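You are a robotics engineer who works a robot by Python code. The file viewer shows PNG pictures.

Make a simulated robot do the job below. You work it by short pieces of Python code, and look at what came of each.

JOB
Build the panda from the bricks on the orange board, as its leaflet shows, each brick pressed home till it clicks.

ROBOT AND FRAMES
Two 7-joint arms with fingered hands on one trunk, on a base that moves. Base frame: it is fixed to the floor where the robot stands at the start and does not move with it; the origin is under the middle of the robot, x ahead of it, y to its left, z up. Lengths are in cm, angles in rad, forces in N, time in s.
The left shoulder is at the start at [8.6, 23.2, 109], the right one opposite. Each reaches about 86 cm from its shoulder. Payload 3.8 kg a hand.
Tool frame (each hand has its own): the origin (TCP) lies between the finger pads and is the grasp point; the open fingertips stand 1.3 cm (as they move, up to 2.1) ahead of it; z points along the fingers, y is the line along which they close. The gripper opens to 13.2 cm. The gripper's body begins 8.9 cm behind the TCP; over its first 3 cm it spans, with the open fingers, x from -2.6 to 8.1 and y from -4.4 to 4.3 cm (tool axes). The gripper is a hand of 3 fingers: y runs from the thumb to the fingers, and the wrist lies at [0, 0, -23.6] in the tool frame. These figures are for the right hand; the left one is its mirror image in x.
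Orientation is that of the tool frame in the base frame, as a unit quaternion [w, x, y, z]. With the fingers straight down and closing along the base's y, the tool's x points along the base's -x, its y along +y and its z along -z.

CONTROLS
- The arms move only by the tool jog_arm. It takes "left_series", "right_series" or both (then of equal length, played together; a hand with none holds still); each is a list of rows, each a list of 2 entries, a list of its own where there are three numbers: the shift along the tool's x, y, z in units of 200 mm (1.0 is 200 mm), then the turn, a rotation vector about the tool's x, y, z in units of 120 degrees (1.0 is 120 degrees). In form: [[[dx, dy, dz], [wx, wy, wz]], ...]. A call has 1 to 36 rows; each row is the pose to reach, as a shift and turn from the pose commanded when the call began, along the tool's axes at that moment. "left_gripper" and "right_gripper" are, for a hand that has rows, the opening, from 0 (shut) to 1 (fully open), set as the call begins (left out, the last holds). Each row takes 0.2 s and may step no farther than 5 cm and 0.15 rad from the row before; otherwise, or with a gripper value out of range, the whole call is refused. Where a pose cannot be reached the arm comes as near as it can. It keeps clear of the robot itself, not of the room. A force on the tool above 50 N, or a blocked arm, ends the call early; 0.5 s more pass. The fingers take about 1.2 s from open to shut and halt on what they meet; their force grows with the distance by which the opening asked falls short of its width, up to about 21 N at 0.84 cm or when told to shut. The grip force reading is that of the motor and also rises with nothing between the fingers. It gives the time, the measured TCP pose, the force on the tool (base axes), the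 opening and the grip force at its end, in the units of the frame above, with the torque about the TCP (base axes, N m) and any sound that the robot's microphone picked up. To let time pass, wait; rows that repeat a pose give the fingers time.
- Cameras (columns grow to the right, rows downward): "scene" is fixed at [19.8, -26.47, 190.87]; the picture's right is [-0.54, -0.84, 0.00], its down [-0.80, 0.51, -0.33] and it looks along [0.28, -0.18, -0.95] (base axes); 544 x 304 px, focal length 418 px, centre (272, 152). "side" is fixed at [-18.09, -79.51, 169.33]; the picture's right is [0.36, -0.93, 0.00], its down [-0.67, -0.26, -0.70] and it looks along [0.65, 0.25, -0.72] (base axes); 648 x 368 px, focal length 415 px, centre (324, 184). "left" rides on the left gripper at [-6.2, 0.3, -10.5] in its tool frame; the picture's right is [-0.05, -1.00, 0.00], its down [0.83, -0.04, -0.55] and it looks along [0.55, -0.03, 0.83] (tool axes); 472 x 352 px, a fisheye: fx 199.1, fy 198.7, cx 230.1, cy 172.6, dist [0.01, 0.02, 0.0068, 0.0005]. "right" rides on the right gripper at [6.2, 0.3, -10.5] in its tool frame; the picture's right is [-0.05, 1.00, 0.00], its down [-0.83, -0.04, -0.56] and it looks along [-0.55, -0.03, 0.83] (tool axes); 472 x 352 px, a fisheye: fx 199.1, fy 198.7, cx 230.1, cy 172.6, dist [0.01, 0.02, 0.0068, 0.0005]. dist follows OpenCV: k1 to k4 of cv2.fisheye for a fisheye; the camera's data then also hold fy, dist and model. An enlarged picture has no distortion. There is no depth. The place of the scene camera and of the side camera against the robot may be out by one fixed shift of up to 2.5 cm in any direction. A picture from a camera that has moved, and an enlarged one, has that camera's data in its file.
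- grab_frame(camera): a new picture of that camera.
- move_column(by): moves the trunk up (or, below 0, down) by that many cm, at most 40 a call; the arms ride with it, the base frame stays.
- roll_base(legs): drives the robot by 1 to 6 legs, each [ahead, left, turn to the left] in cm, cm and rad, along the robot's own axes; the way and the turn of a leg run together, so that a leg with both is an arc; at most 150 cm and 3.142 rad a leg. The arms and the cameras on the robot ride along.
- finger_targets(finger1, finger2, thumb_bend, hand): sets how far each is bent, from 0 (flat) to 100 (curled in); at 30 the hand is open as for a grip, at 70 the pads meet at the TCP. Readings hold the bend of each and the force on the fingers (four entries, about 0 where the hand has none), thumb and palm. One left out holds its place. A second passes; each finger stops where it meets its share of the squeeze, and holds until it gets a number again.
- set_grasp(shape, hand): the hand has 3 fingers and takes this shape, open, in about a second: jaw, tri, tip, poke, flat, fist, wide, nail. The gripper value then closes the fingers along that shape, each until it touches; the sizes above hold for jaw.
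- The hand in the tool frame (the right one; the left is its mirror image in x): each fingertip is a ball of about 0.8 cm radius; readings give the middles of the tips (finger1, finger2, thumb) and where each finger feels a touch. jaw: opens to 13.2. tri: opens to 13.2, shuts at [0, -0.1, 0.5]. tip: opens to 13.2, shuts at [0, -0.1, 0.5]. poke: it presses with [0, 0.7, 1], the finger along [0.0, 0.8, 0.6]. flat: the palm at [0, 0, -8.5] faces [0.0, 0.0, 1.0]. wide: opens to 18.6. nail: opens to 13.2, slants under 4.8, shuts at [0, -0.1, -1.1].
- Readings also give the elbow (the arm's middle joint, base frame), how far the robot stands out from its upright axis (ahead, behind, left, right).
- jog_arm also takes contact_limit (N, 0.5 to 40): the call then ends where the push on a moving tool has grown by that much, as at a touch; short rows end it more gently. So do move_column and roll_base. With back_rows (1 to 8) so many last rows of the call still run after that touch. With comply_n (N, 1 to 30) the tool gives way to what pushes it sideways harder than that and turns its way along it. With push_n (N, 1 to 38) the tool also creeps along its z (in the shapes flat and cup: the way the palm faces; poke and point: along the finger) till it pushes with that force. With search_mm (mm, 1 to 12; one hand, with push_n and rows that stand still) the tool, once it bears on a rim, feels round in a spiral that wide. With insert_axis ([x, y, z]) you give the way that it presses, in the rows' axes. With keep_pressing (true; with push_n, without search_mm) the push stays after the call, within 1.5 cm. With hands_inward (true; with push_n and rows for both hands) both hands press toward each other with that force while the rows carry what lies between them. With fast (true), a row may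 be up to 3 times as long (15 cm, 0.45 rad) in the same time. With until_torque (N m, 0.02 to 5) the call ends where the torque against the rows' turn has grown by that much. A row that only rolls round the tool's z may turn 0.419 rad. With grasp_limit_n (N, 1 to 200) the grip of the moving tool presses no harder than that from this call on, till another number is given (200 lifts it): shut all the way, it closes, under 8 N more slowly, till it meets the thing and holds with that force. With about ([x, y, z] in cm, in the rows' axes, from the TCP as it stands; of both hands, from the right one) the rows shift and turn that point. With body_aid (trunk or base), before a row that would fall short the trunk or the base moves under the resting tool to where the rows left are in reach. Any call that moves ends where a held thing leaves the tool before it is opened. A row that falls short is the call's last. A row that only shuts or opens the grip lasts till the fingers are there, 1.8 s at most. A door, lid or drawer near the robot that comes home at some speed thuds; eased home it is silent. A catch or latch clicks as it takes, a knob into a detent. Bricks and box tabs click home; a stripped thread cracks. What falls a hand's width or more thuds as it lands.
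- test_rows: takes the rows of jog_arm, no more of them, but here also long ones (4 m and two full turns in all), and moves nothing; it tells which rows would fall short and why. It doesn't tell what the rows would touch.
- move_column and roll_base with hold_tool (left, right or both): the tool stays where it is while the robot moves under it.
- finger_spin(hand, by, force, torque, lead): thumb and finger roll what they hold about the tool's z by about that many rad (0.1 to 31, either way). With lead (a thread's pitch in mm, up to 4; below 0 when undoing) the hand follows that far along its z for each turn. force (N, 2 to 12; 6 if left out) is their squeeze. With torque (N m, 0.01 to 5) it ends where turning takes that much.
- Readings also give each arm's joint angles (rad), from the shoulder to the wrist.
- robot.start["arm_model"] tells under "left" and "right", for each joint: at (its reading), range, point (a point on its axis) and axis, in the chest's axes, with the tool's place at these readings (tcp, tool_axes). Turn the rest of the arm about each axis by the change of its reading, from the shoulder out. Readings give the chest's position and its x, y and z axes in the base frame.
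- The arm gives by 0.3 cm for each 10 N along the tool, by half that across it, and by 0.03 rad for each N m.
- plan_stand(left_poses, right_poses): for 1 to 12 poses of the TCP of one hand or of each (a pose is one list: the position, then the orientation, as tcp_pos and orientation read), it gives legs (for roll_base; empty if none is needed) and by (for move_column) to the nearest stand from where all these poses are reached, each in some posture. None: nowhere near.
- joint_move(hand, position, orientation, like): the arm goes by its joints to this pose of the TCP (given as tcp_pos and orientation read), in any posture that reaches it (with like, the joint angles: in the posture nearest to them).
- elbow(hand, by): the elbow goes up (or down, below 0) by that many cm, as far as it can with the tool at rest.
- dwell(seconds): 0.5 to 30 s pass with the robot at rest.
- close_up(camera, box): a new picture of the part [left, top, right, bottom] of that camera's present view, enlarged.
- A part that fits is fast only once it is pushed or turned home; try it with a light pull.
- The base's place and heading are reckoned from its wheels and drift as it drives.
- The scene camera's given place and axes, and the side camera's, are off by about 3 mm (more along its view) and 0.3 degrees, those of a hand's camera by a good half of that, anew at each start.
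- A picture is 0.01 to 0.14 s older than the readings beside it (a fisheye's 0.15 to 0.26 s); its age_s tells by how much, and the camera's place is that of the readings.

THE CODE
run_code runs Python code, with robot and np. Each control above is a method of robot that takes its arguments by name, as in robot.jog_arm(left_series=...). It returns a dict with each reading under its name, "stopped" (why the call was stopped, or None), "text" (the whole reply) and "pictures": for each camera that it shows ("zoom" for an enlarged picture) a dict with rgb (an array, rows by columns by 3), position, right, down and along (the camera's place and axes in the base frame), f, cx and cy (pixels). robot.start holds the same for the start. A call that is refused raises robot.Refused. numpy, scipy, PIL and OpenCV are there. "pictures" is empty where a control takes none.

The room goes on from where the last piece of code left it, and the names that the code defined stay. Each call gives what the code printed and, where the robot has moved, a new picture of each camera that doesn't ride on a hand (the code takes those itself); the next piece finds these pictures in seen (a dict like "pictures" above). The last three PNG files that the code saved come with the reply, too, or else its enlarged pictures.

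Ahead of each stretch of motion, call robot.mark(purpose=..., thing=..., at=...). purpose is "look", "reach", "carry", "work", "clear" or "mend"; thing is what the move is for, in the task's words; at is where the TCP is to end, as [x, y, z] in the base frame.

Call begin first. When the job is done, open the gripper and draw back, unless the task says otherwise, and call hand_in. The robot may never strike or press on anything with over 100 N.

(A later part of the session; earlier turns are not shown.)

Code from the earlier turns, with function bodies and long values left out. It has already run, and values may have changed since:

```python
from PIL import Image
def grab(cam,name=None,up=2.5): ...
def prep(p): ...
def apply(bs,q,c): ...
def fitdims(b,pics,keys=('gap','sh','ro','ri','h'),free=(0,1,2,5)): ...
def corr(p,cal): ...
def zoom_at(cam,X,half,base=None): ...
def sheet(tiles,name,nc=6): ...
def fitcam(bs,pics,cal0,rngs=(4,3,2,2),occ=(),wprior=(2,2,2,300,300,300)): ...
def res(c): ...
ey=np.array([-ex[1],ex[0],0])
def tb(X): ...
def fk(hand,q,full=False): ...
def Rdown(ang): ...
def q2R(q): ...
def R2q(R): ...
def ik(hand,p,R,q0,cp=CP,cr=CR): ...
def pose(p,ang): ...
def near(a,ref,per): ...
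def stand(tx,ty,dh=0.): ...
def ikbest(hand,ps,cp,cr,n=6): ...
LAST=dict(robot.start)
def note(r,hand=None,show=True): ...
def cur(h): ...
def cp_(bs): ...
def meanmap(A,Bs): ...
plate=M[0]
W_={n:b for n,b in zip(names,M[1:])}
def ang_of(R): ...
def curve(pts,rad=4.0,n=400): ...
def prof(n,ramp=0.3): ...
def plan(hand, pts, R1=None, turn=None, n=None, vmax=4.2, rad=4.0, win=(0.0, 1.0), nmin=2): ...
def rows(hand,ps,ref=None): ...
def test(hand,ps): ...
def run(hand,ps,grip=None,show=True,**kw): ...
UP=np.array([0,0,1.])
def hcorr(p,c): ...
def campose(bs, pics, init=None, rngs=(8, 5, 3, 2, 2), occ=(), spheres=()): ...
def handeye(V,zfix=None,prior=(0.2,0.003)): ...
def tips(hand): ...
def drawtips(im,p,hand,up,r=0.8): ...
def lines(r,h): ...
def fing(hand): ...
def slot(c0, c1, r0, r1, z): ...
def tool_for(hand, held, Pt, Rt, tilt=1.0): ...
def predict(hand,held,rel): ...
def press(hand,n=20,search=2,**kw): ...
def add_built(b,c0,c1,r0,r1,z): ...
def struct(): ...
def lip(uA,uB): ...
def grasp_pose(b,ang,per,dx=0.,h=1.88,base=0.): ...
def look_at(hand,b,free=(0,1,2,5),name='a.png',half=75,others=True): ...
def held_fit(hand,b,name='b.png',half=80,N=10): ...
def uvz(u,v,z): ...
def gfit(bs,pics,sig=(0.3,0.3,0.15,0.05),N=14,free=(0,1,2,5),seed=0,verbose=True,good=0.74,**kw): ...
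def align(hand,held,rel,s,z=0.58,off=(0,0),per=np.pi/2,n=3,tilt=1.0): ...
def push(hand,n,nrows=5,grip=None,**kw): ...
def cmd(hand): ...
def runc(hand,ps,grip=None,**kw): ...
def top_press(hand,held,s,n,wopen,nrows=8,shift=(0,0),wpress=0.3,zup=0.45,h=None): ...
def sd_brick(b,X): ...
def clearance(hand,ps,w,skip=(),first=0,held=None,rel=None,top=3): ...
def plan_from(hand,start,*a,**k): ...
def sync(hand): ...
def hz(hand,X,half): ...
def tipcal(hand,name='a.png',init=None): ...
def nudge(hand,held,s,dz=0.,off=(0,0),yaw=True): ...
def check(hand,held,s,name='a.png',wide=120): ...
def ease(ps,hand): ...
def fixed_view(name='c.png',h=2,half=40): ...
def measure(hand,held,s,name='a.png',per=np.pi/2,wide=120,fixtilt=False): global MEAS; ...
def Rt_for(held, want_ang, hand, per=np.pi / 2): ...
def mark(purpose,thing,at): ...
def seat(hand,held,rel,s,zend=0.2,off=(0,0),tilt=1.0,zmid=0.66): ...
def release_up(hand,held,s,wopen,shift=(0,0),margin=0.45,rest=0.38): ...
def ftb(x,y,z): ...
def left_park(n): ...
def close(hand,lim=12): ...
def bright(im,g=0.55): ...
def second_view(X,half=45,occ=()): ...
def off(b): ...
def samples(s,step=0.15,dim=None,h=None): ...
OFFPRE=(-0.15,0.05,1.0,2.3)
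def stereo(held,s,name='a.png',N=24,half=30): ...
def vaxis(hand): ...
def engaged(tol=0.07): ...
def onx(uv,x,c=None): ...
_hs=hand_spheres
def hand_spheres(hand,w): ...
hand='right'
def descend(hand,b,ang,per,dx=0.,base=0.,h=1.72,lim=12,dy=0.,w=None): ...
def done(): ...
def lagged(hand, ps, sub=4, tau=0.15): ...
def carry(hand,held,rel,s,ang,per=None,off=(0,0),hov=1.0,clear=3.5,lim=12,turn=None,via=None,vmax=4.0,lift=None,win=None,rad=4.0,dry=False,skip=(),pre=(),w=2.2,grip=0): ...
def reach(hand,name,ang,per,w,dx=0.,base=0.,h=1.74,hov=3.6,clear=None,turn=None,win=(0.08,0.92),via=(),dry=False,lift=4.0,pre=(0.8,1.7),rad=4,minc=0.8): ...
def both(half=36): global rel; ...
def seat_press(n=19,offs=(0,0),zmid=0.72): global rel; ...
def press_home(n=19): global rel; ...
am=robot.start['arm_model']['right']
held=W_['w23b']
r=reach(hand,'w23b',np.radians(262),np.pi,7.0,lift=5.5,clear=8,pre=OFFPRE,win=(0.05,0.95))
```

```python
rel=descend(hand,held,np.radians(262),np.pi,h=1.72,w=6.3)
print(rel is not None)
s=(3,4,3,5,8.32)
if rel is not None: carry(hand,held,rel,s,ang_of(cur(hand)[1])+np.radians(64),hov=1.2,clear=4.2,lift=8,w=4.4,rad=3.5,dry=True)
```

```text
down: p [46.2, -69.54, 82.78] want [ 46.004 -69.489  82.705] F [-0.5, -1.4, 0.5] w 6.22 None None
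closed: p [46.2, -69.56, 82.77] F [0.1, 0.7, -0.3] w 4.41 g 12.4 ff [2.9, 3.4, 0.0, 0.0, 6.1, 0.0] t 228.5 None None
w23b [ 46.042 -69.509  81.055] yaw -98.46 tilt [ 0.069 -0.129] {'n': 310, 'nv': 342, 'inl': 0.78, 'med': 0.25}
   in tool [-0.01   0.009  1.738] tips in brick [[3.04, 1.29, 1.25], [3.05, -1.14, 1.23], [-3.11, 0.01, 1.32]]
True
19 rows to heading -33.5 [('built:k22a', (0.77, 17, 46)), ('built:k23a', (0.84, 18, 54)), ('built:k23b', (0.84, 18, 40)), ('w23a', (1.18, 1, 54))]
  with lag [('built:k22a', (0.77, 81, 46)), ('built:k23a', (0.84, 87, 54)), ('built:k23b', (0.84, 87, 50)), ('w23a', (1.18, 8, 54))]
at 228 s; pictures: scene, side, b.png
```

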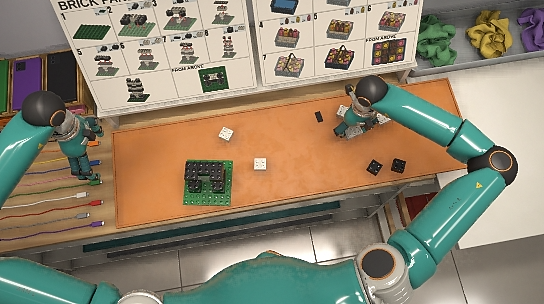

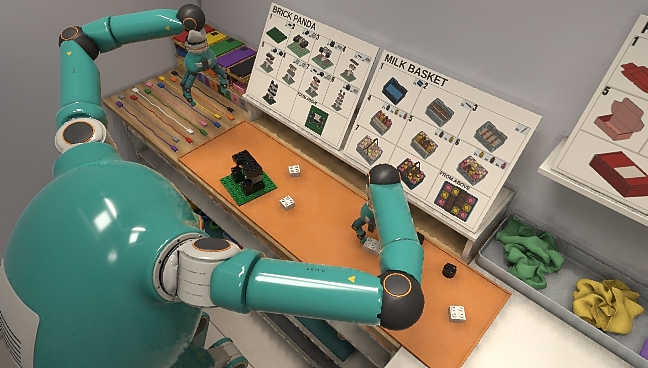

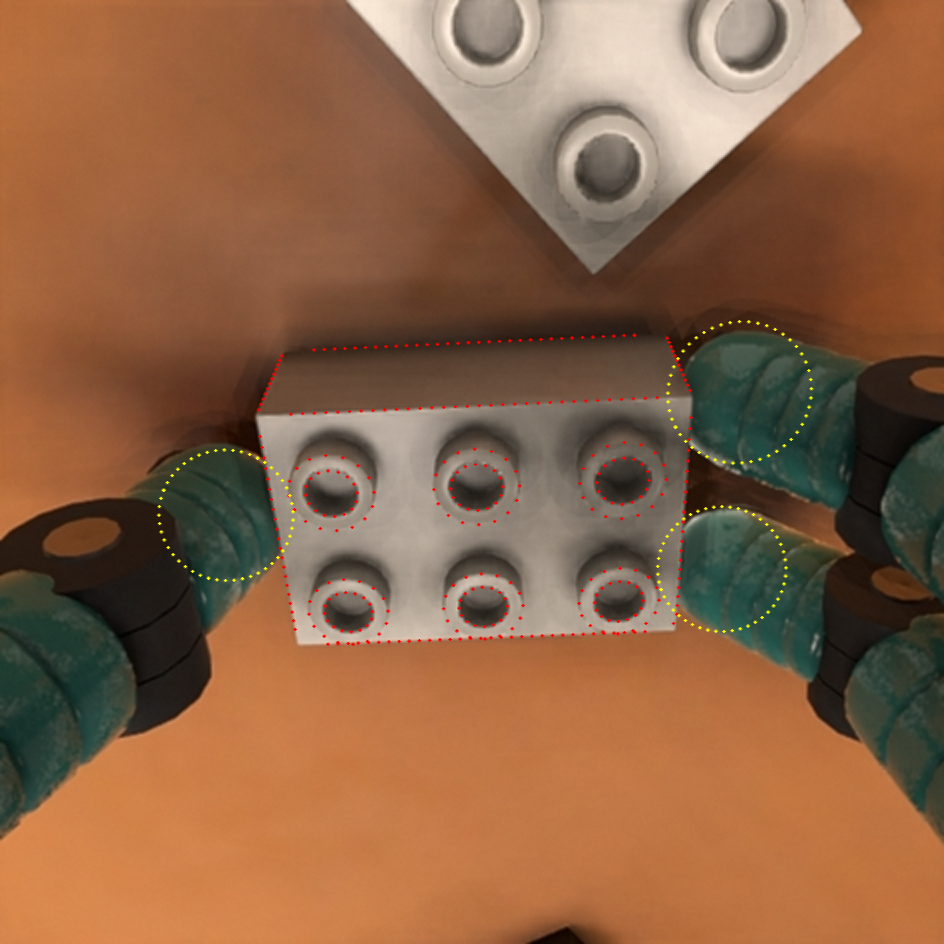

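```python
r=carry(hand,held,rel,s,ang_of(cur(hand)[1])+np.radians(64),hov=1.2,clear=4.2,lift=8,w=4.4,rad=3.5)
if r is not None: rel=measure(hand,held,s)
```

```text
19 rows to heading -33.5 [('built:k22a', (0.77, 17, 46)), ('built:k23a', (0.84, 18, 54)), ('built:k23b', (0.84, 18, 40)), ('w23a', (1.18, 1, 54))]
  with lag [('built:k22a', (0.77, 81, 46)), ('built:k23a', (0.84, 87, 54)), ('built:k23b', (0.84, 87, 50)), ('w23a', (1.18, 8, 54))]
carried: p [56.03, -28.2, 92.65] want [ 55.746 -28.169  92.888] F [-0.2, 0.1, 0.3] w 4.31 g 12.0 ff [5.2, 5.4, 0.0, 0.1, 10.6, 0.0] q [2.135, 0.428, -1.187, 1.585, -1.463, 1.691, -1.312] t 232.4 None None
w23b [ 56.019 -28.124  90.845] yaw -33.78 tilt [-0.259 -0.239] {'n': 329, 'nv': 335, 'inl': 0.88, 'med': 0.25}
plate [ 55.196 -27.654  80.943] yaw -33.71 tilt [-0.105  0.071] {'n': 3063, 'nv': 3164, 'inl': 0.77, 'med': 0.3}
   offset u -0.066 v 0.168 z 0.980  dyaw -0.08  tilt u 0.34 v 0.04
   in tool [0.031 0.052 1.691] tips z [1.19 1.22 1.29]
at 232 s; pictures: scene, side, a.png
```

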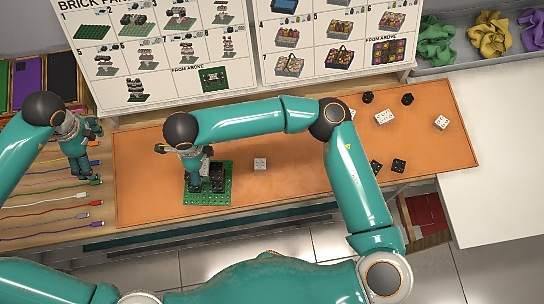

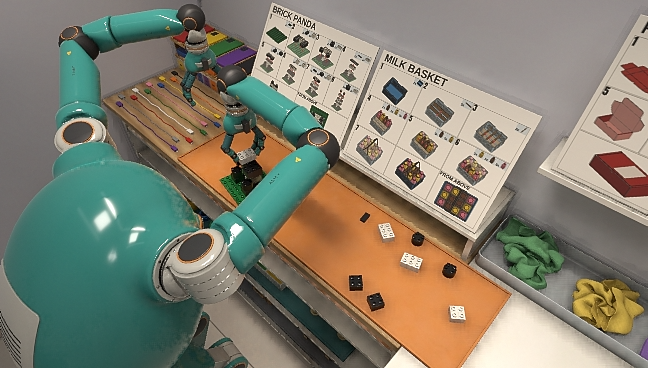

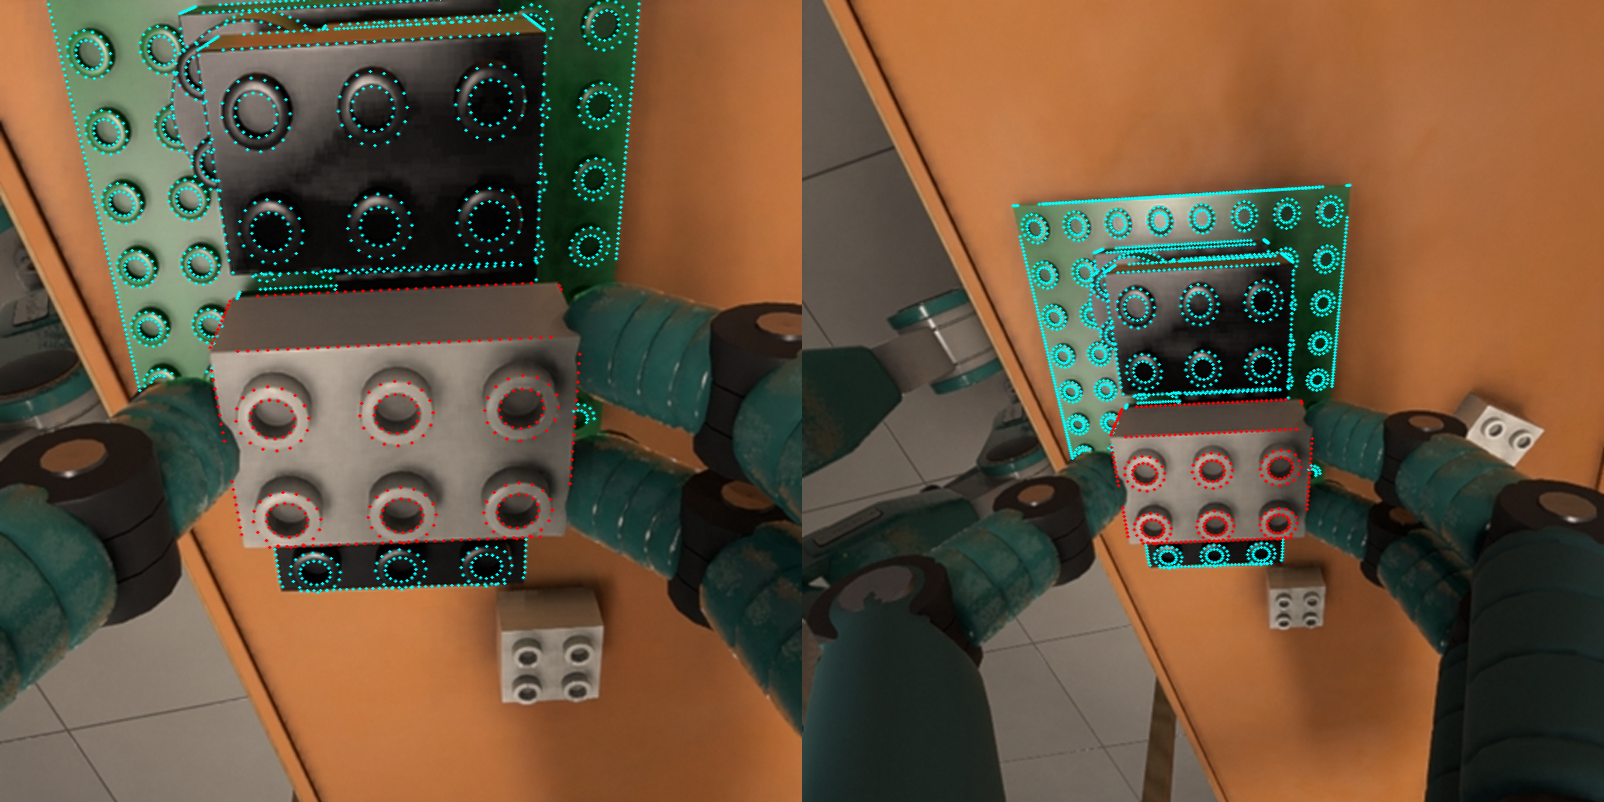

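```python
def engaged(tol=0.07): return np.hypot(MEAS['u'],MEAS['v'])<tol and MEAS['z']<0.405 and abs(MEAS['yaw'])<1.5 and MEAS['tilt']<2.5
ok=seat_press();print(ok)
```

```text
seated: F [0.7, 0.0, 2.4] w 4.31 ff [5.2, 5.7, 0.0, 0.1, 10.7, 0.1] t 233.9 None heard None
w23b [ 55.894 -28.035  90.26 ] yaw -33.75 tilt [-0.192  0.144] {'n': 322, 'nv': 334, 'inl': 0.89, 'med': 0.22}
plate [ 55.233 -27.589  80.963] yaw -33.86 tilt [-0.069  0.089] {'n': 2896, 'nv': 3002, 'inl': 0.75, 'med': 0.3}
   offset u 0.008 v 0.015 z 0.376  dyaw 0.10  tilt u 0.02 v -0.13
   in tool [0.027 0.056 1.687] tips z [1.18 1.21 1.3 ]
pushed: moved [-0.072 -0.237 -0.348] F [1.7, 0.7, 18.5] mean [0.94, 0.93, 13.68] T [-0.08, -0.08, 0.01] w 4.3 g 20.8 ff [11.3, 12.3, 0.0, 0.0, 22.9, 0.0] t 235.5 | stopped: None | heard: click
w23b [ 55.844 -28.098  89.989] yaw -33.78 tilt [0.1   0.704] {'n': 331, 'nv': 342, 'inl': 0.87, 'med': 0.23}
plate [ 55.191 -27.661  81.05 ] yaw -33.80 tilt [-0.091  0.162] {'n': 3011, 'nv': 3131, 'inl': 0.76, 'med': 0.31}
   offset u 0.013 v 0.012 z 0.017  dyaw 0.03  tilt u -0.56 v -0.14
   in tool [0.008 0.08  1.524] tips z [1.07 1.05 1.16]
True
at 236 s; pictures: scene, side, a.png
```

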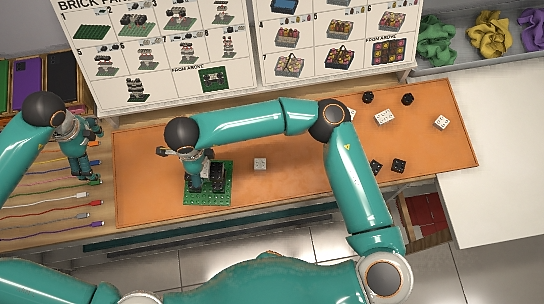

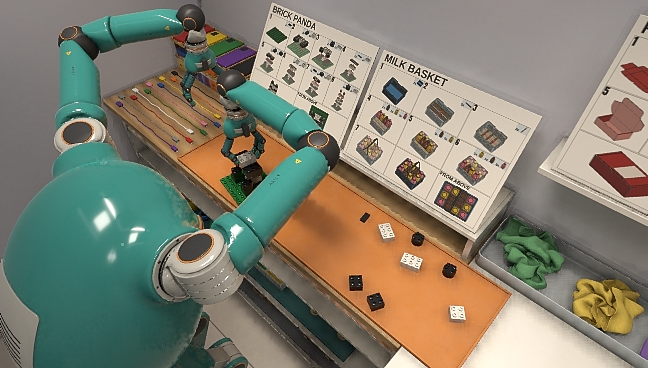

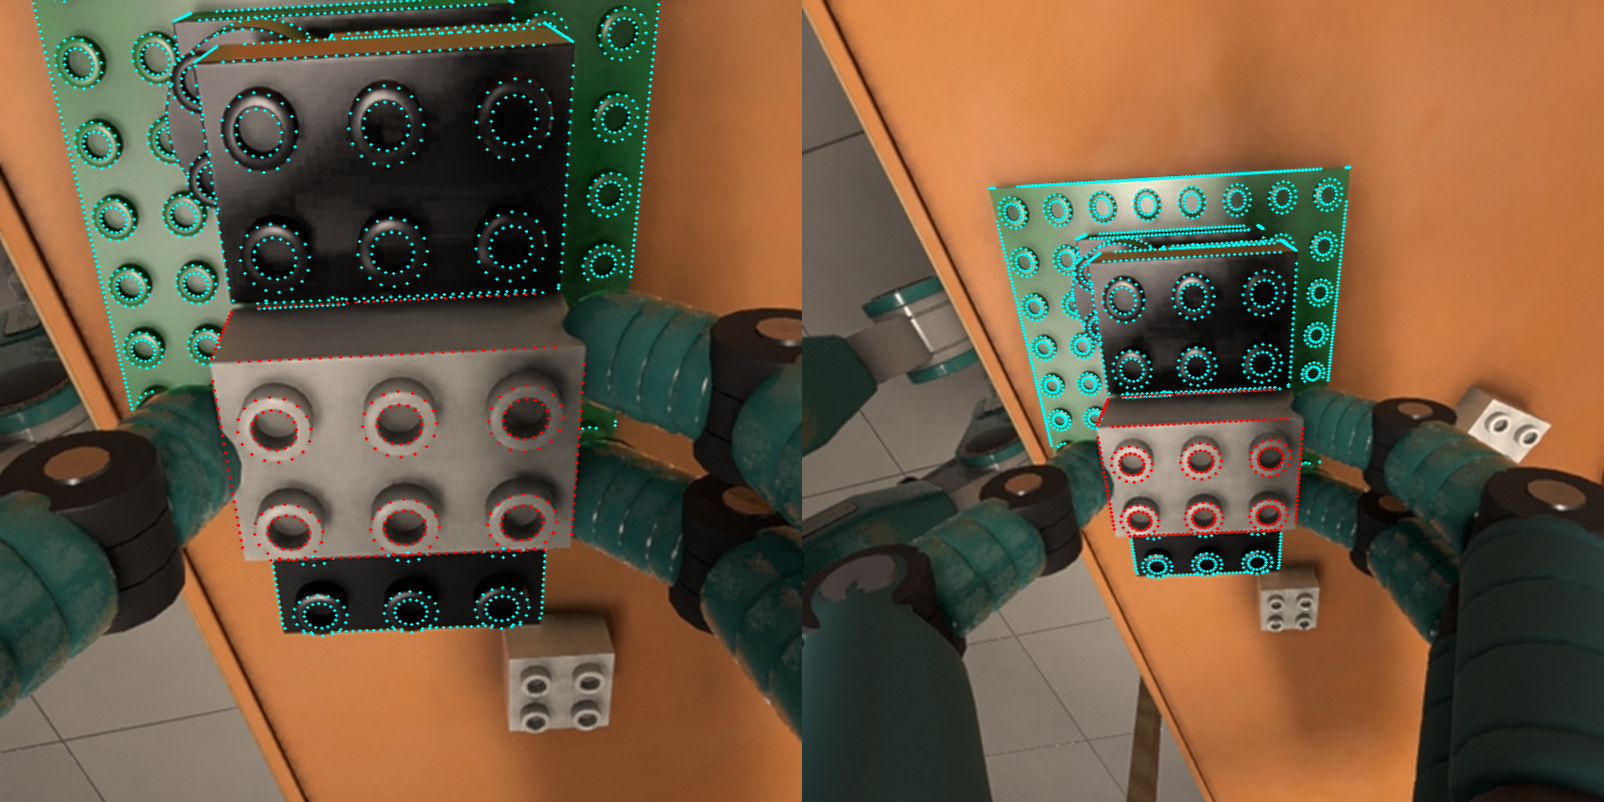

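```python
done()
THING='white 2x2 brick'
for nm,a in (('w22c',328),('w22c',238),('w22b',302)):
    reach(hand,nm,np.radians(a),np.pi/2,6.0,h=1.95,lift=5.0,clear=11,pre=OFFPRE,dry=True,rad=3)
```

```text
14 rows, heading -32.3; every row is in reach
 way [('built:w23b', (1.11, 18, 18)), ('built:k22a', (2.6, 18, 18)), ('built:k23b', (2.67, 18, 9))]  at grasp [('built:k23b', (3.09, 0, 33)), ('built:p26', (4.52, 0, 33)), ('built:w23b', (4.63, 0, 33))]
22 rows, heading -122.3; every row is in reach
 way [('built:w23b', (0.97, 18, 18)), ('built:k22a', (2.37, 18, 18)), ('built:k23a', (2.45, 18, 18))]  at grasp [('built:p26', (2.33, 0, 6)), ('built:k23b', (2.36, 0, 6)), ('built:plate', (2.94, 0, 2))]
13 rows, heading -58.4; every row is in reach
 way [('shelf', (0.74, 63, 24)), ('leaflet', (0.93, 48, 24)), ('built:w23b', (1.2, 18, 18))]  at grasp [('shelf', (1.35, 0, 25)), ('leaflet', (1.8, 0, 33)), ('built:plate', (2.94, 0, 2))]
at 236 s; pictures: scene, side
```

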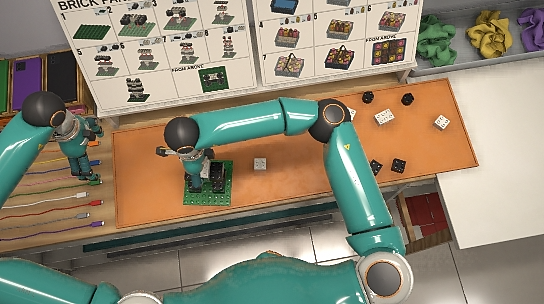

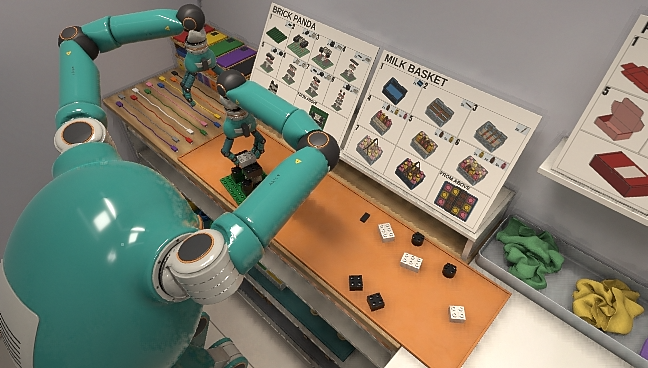

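```python
held=W_['w22c']
r=reach(hand,'w22c',np.radians(328),np.pi/2,6.2,h=1.95,lift=5.5,clear=11,pre=OFFPRE,rad=3)
if r is not None: o=look_at(hand,held)
```

```text
14 rows, heading -32.3; every row is in reach
 way [('built:w23b', (1.2, 18, 18)), ('built:k22a', (2.65, 18, 18)), ('built:k23a', (2.73, 18, 18))]  at grasp [('built:k23b', (3.09, 0, 33)), ('built:p26', (4.52, 0, 33)), ('built:w23b', (4.63, 0, 33))]
reached: p [51.47, -42.49, 86.29] want [ 51.586 -42.293  86.55 ] w 6.07 q [1.874, 0.829, -1.173, 1.958, -1.553, 1.655, -1.421] t 238.4 None None
w22c [ 51.674 -42.292  80.976] yaw -32.32 tilt [0. 0.] {'n': 237, 'nv': 260, 'inl': 0.84, 'med': 0.19}
   moved from map [ 0.131 -0.026 -0.024] 0.03
at 238 s; pictures: scene, side, a.png
```

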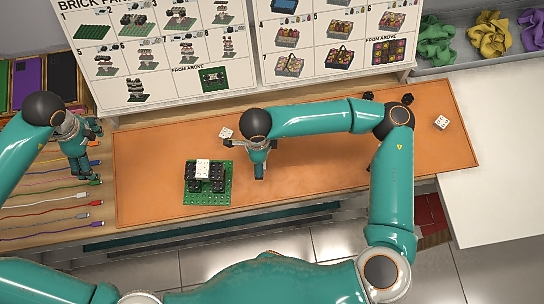

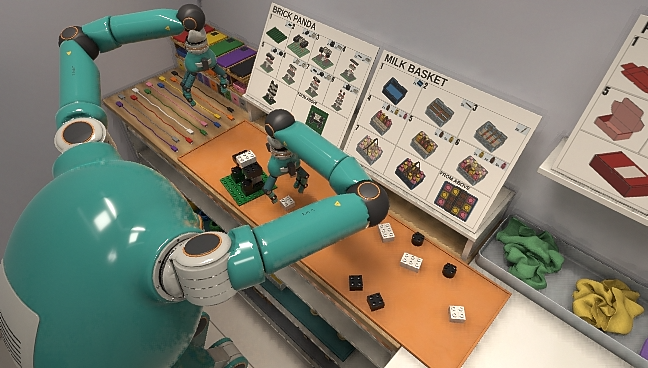

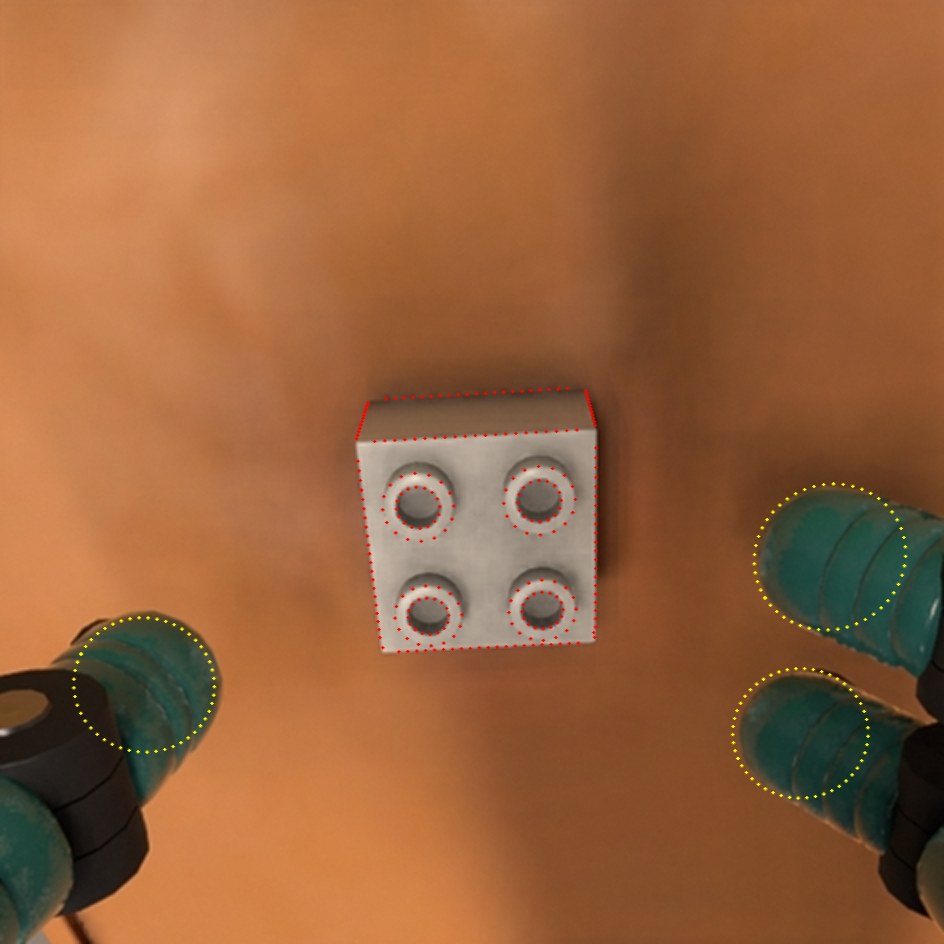

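```python
rel=descend(hand,held,np.radians(328),np.pi/2,h=1.9,w=4.8)
print(rel is not None)
s=(5,6,4,5,8.32)
if rel is not None: carry(hand,held,rel,s,ang_of(cur(hand)[1]),off=(0.9,0),hov=1.25,clear=4.0,w=2.9,rad=3.5,dry=True)
```

```text
down: p [51.9, -42.23, 82.96] want [ 51.716 -42.319  82.876] F [0.4, -0.3, 0.1] w 4.62 None None
closed: p [51.9, -42.23, 82.96] F [-0.7, -0.2, -0.1] w 2.84 g 12.0 ff [4.3, 4.3, 0.0, 0.1, 8.7, 0.0] t 241.0 None None
w22c [ 51.679 -42.34   81.07 ] yaw -32.94 tilt [0.067 0.175] {'n': 207, 'nv': 228, 'inl': 0.87, 'med': 0.24}
   in tool [-0.049 -0.018  2.005] tips in brick [[2.2, 1.3, 1.42], [2.27, -1.15, 1.46], [-2.18, 0.04, 1.63]]
True
10 rows to heading -33.0 [('built:w23b', (0.79, 9, 18)), ('built:k23b', (0.82, 8, 37)), ('built:k22a', (1.48, 9, 54)), ('built:p26', (2.74, 8, 42))]
  with lag [('built:w23b', (0.79, 51, 18)), ('built:k23b', (0.82, 46, 37)), ('built:k22a', (1.48, 51, 44)), ('built:p26', (2.74, 46, 42))]
at 241 s; pictures: scene, side, b.png
```

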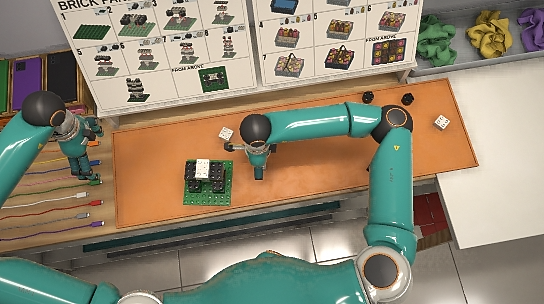

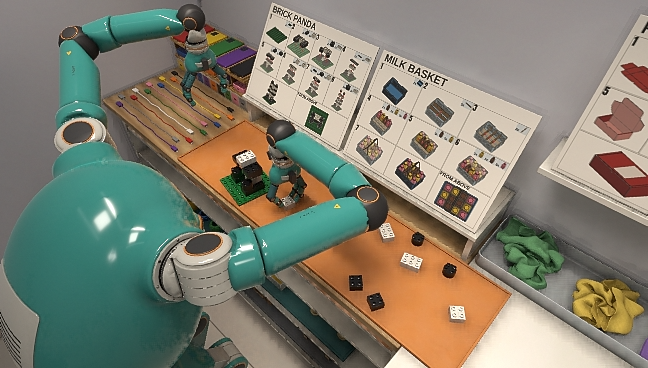

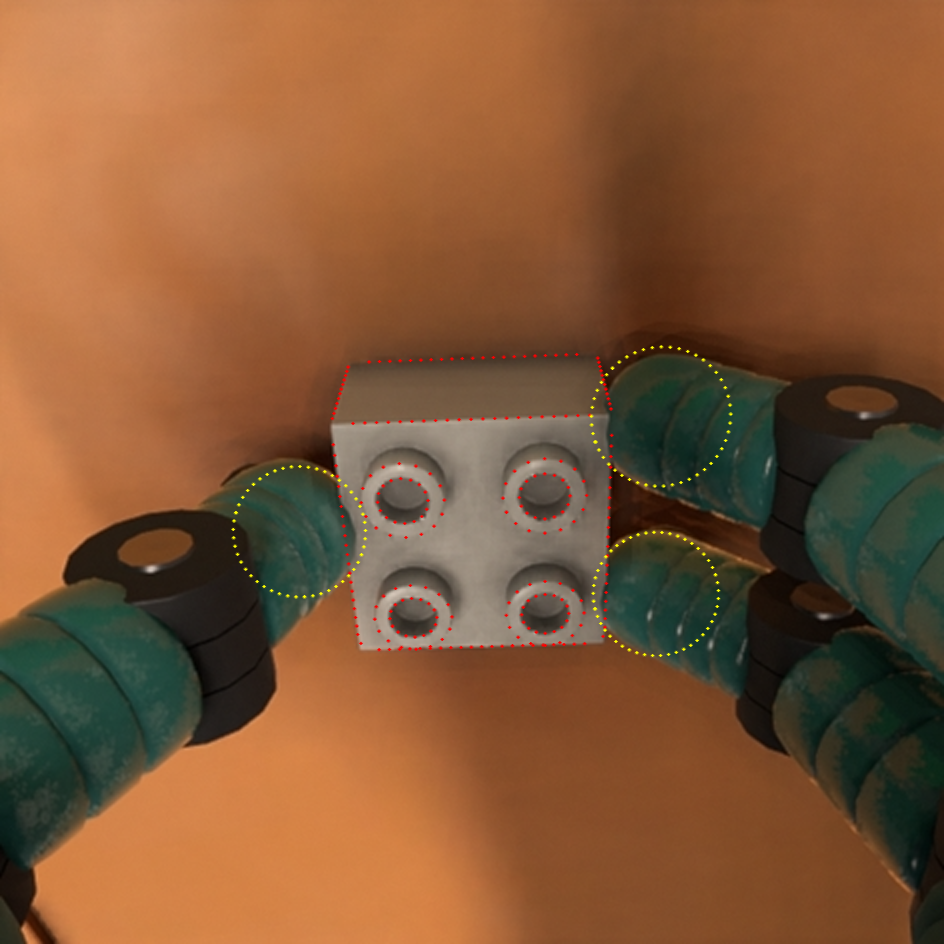

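```python
s=(1,2,4,5,8.32)
r=carry(hand,held,rel,s,ang_of(cur(hand)[1]),off=(-0.9,0),hov=1.25,clear=5.8,w=2.9,rad=2.8)
if r is not None: rel=measure(hand,held,s);print(((tips(hand)-held.p)@plate.R).round(2))
```

```text
14 rows to heading -33.0 [('built:k23a', (0.82, 12, 35)), ('built:w23b', (0.9, 13, 45)), ('built:k22a', (1.48, 13, 45)), ('built:p26', (2.74, 12, 40))]
  with lag [('built:w23b', (0.74, 46, 45)), ('built:k23a', (0.82, 62, 35)), ('built:k22a', (1.48, 67, 45)), ('built:p26', (2.74, 62, 40))]
carried: p [58.98, -25.03, 93.07] want [ 58.845 -25.125  93.205] F [-0.2, -0.7, -0.7] w 2.76 g 12.0 ff [4.9, 5.6, 0.0, 0.0, 10.6, 0.0] q [2.203, 0.312, -1.239, 1.368, -1.436, 1.658, -1.415] t 243.9 None None
w22c [ 58.827 -25.056  91.136] yaw -33.43 tilt [ 1.079 -0.836] {'n': 226, 'nv': 227, 'inl': 0.93, 'med': 0.21}
plate [ 55.197 -27.778  80.98 ] yaw -33.85 tilt [-0.132  0.041] {'n': 3143, 'nv': 3270, 'inl': 0.81, 'med': 0.27}
   offset u -1.090 v -0.078 z 1.229  dyaw 0.42  tilt u 0.05 v 1.49
   in tool [-0.033  0.015  1.901] tips z [1.37 1.43 1.47]
[[ 2.15  1.31  1.31]
 [ 2.13 -1.09  1.38]
 [-2.21  0.01  1.53]]
at 244 s; pictures: scene, side, a.png
```

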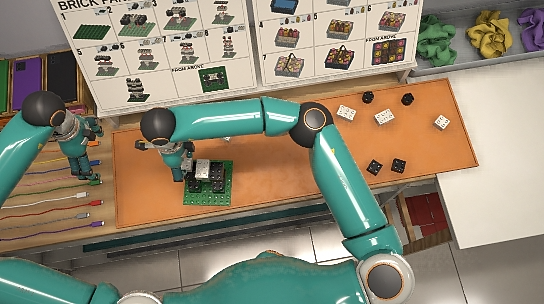

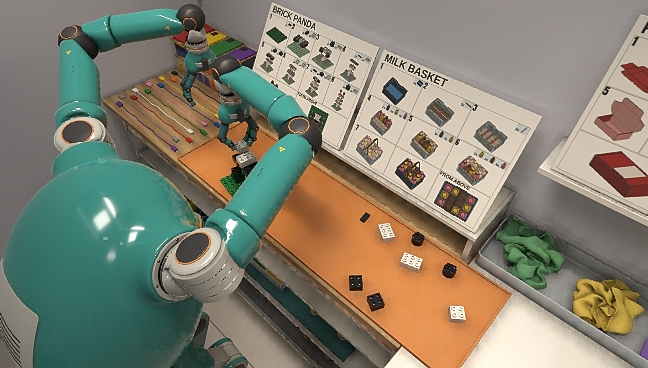

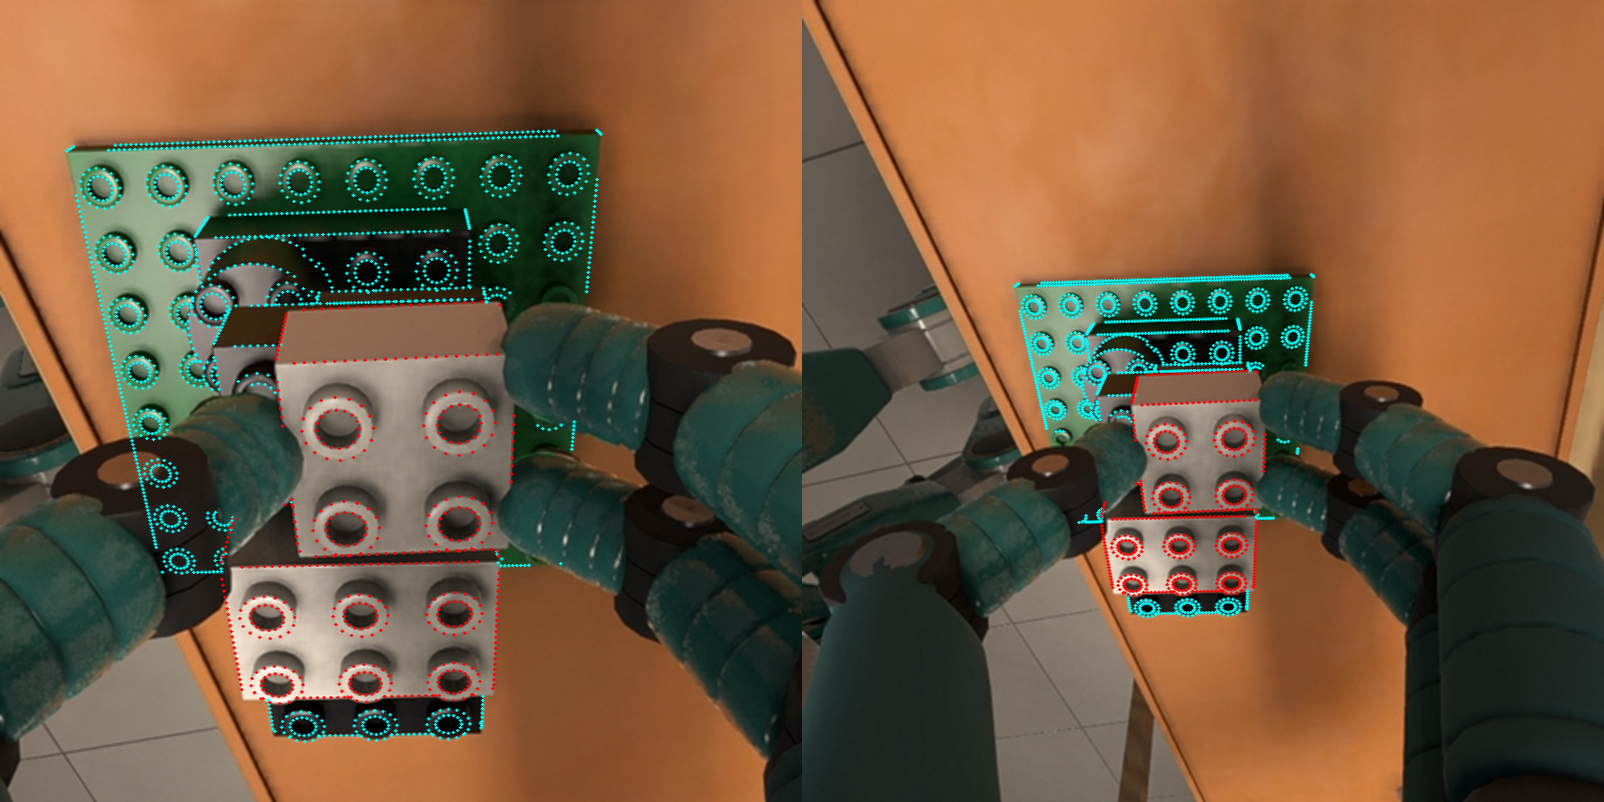

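```python
ok=seat_press(offs=(-0.01,0));print(ok)
```

```text
seated: F [0.6, 0.5, 3.1] w 2.76 ff [5.2, 5.9, 0.1, 0.1, 11.2, 0.1] t 245.4 None heard None
w22c [ 58.312 -25.965  90.318] yaw -33.98 tilt [ 0.039 -0.028] {'n': 224, 'nv': 228, 'inl': 0.9, 'med': 0.24}
plate [ 55.236 -27.759  81.023] yaw -33.99 tilt [-0.131  0.115] {'n': 3260, 'nv': 3374, 'inl': 0.83, 'med': 0.28}
   offset u -0.003 v -0.025 z 0.372  dyaw 0.02  tilt u 0.02 v 0.22
   in tool [-0.037  0.007  1.865] tips z [1.34 1.4  1.43]
pushed: moved [ 0.095  0.026 -0.593] F [-1.4, -1.2, 17.2] mean [-0.51, -1.0, 13.79] T [0.02, 0.02, -0.02] w 2.89 g 20.6 ff [11.6, 12.1, 0.0, 0.0, 24.2, 0.1] t 247.0 | stopped: None | heard: click
w22c [ 58.344 -25.827  89.96 ] yaw -34.15 tilt [0.395 0.289] {'n': 225, 'nv': 226, 'inl': 0.9, 'med': 0.3}
plate [ 55.25  -27.646  81.047] yaw -34.04 tilt [-0.064  0.33 ] {'n': 3221, 'nv': 3360, 'inl': 0.82, 'med': 0.29}
   offset u -0.001 v -0.017 z -0.000  dyaw -0.11  tilt u -0.22 v 0.40
   in tool [-0.077 -0.012  1.726] tips z [1.34 1.26 1.41]
True
at 247 s; pictures: scene, side, a.png
```

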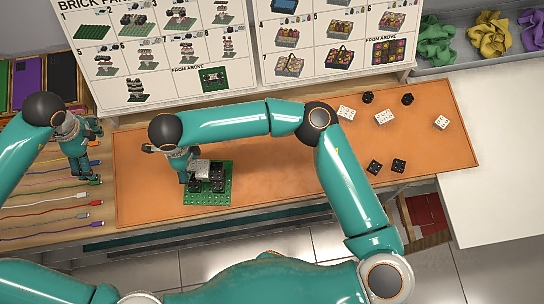

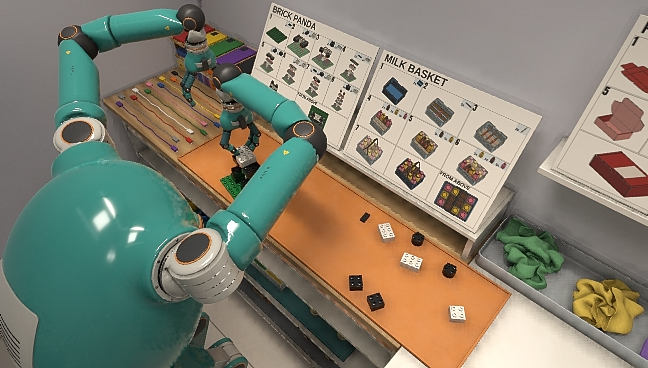

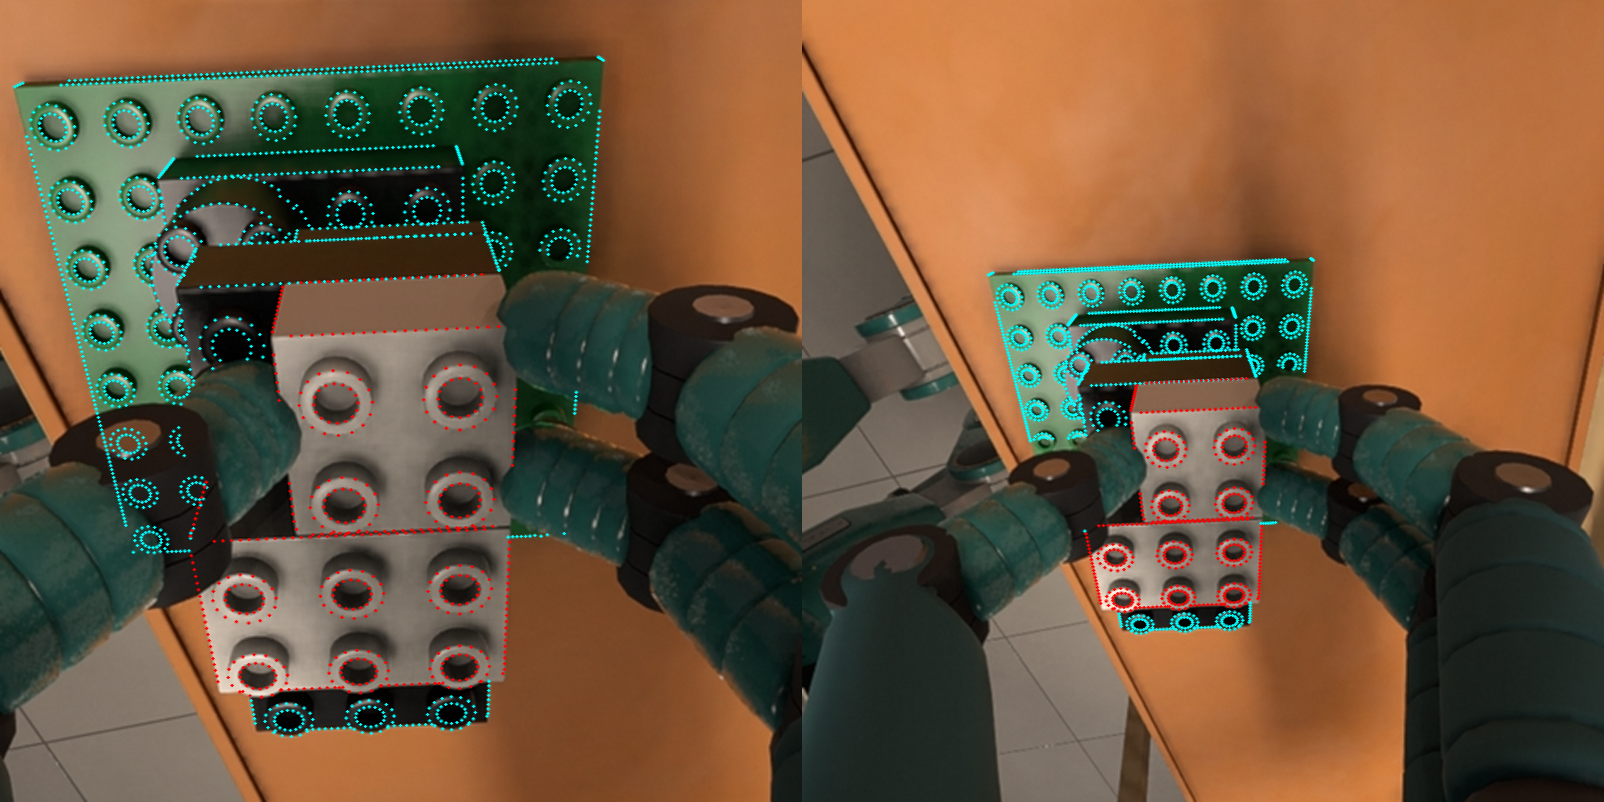

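```python
done()
PRE2=(-0.05,0.15,1.1,2.3)
for nm,a,w in (('w22b',302,5.2),('w22b',212,5.2),('w22d',286,6)):
    reach(hand,nm,np.radians(a),np.pi/2,w,h=1.9,lift=5.5,clear=11,pre=PRE2,dry=True,rad=3)
print(_hs('right',5.2)[18:27].round(1).tolist())
```

```text
14 rows, heading -58.4; every row is in reach
 way [('shelf', (0.92, 67, 24)), ('leaflet', (1.1, 51, 24)), ('built:w23b', (1.54, 18, 0))]  at grasp [('shelf', (1.48, 0, 25)), ('leaflet', (1.79, 0, 33)), ('built:plate', (3.18, 0, 2))]
26 rows, heading -148.4; every row is in reach
 way [('built:w23b', (1.35, 18, 0)), ('built:w22c', (1.42, 18, 18)), ('leaflet', (1.78, 115, 33))]  at grasp [('leaflet', (0.84, 0, 33)), ('shelf', (1.01, 0, 33)), ('built:plate', (3.99, 0, 11))]
31 rows, heading -74.4; every row is in reach
 way [('built:w23b', (1.48, 18, 0)), ('built:w22c', (1.77, 18, 18)), ('built:k23a', (2.3, 18, 0))]  at grasp [('shelf', (7.23, 0, 33)), ('leaflet', (7.46, 0, 33)), ('r3', (8.73, 0, 18))]
[[1.2, 3.3, 0.5, 0.8], [1.2, 3.8, -0.0, 0.9], [1.2, 4.2, -0.6, 1.0], [1.2, 4.7, -1.1, 1.1], [1.2, 4.9, -2.3, 1.2], [1.2, 5.0, -3.5, 1.2], [1.2, 5.2, -4.6, 1.3], [1.2, 4.6, -6.2, 1.3], [1.2, 3.9, -7.8, 1.4]]
at 247 s; pictures: scene, side
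```

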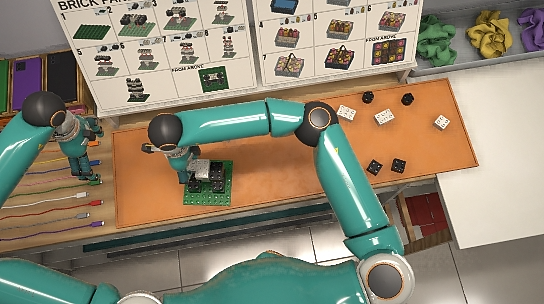

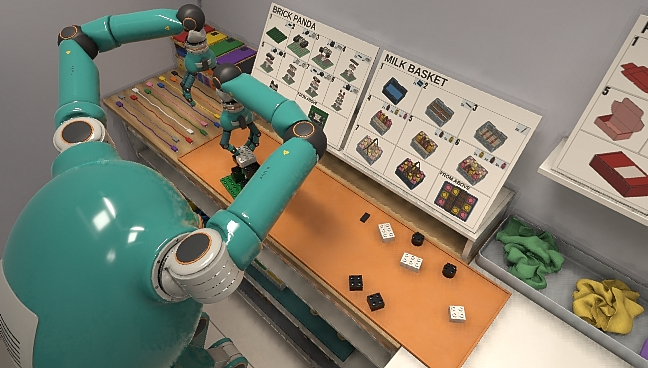

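```python
def reach(hand,name,ang,per,w,dx=0.,base=0.,h=1.74,hov=3.6,clear=None,turn=None,win=(0.08,0.92),via=(),dry=False,lift=4.0,pre=(0.8,1.7),rad=4,minc=0.8,front=(0,0)):
    b=W_[name];g,Rg=grasp_pose(b,ang,per,dx,h,base);p,R=cur(hand)
    ps=[(p+UP*z,R) for z in pre];s0=ps[-1] if ps else (p,R)
    ps=ps+ease(plan_from(hand,s0,([p+UP*lift] if lift else [])+list(via)+[g+UP*(clear or hov+3.0)-ey*front[0],g+UP*hov-ey*front[1]],Rg,rad=rad,win=win,turn=turn),hand)
    t=test(hand,ps);print(len(ps),'rows, heading %.1f;'%np.degrees(ang_of(Rg)),t.split('\n')[0] if t.startswith('every') else t)
    c1=clearance(hand,lagged(hand,ps),w,first=4*len(pre)+2);c2=clearance(hand,[(g,Rg)],w,skip=(name,))
    print(' way',c1,' at grasp',c2)
    if dry or not t.startswith('every') or min(c1[0][1][0],c2[0][1][0])<minc: return None
    mark('reach',THING,g)
    a={hand+'_series':rows(hand,ps,cmd(hand)),hand+'_gripper':w/13.2}
    r=note(robot.jog_arm(**a),hand,False)
    print('reached: p',r[hand+'_tcp_pos'],'want',ps[-1][0],'w',r[hand+'_width'],'F',r[hand+'_contact_force'],'q',r[hand+'_joint angles'],'t',r['time_s'],r.get('stopped'),r.get('heard'))
    return r
held=W_['w22b']
r=reach(hand,'w22b',np.radians(302),np.pi/2,5.2,dx=-0.15,h=1.9,hov=3.4,lift=5.5,clear=11.5,pre=PRE2,rad=3,front=(1.5,0.7))
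if r is not None:
    o=look_at(hand,held)
    im=grab('right');Image.fromarray(bright(im['rgb'])).resize((944,704)).save('b.png')
```

```text
14 rows, heading -58.4; every row is in reach
 way [('built:w23b', (1.54, 18, 0)), ('built:w22c', (1.6, 18, 18)), ('shelf', (1.7, 60, 24))]  at grasp [('shelf', (1.57, 0, 25)), ('leaflet', (1.87, 0, 33)), ('built:plate', (3.13, 0, 2))]
reached: p [63.64, -39.06, 85.92] want [ 63.556 -38.658  86.3  ] w 5.17 F [-0.5, 0.2, 0.0] q [2.019, 0.546, -1.307, 1.372, -1.536, 1.581, -1.246] t 249.9 None None
w22b [ 64.384 -38.753  80.943] yaw -148.45 tilt [0. 0.] {'n': 240, 'nv': 260, 'inl': 0.85, 'med': 0.2}
   moved from map [ 0.079  0.051 -0.057] -0.09
at 250 s; pictures: scene, side, a.png, b.png
```

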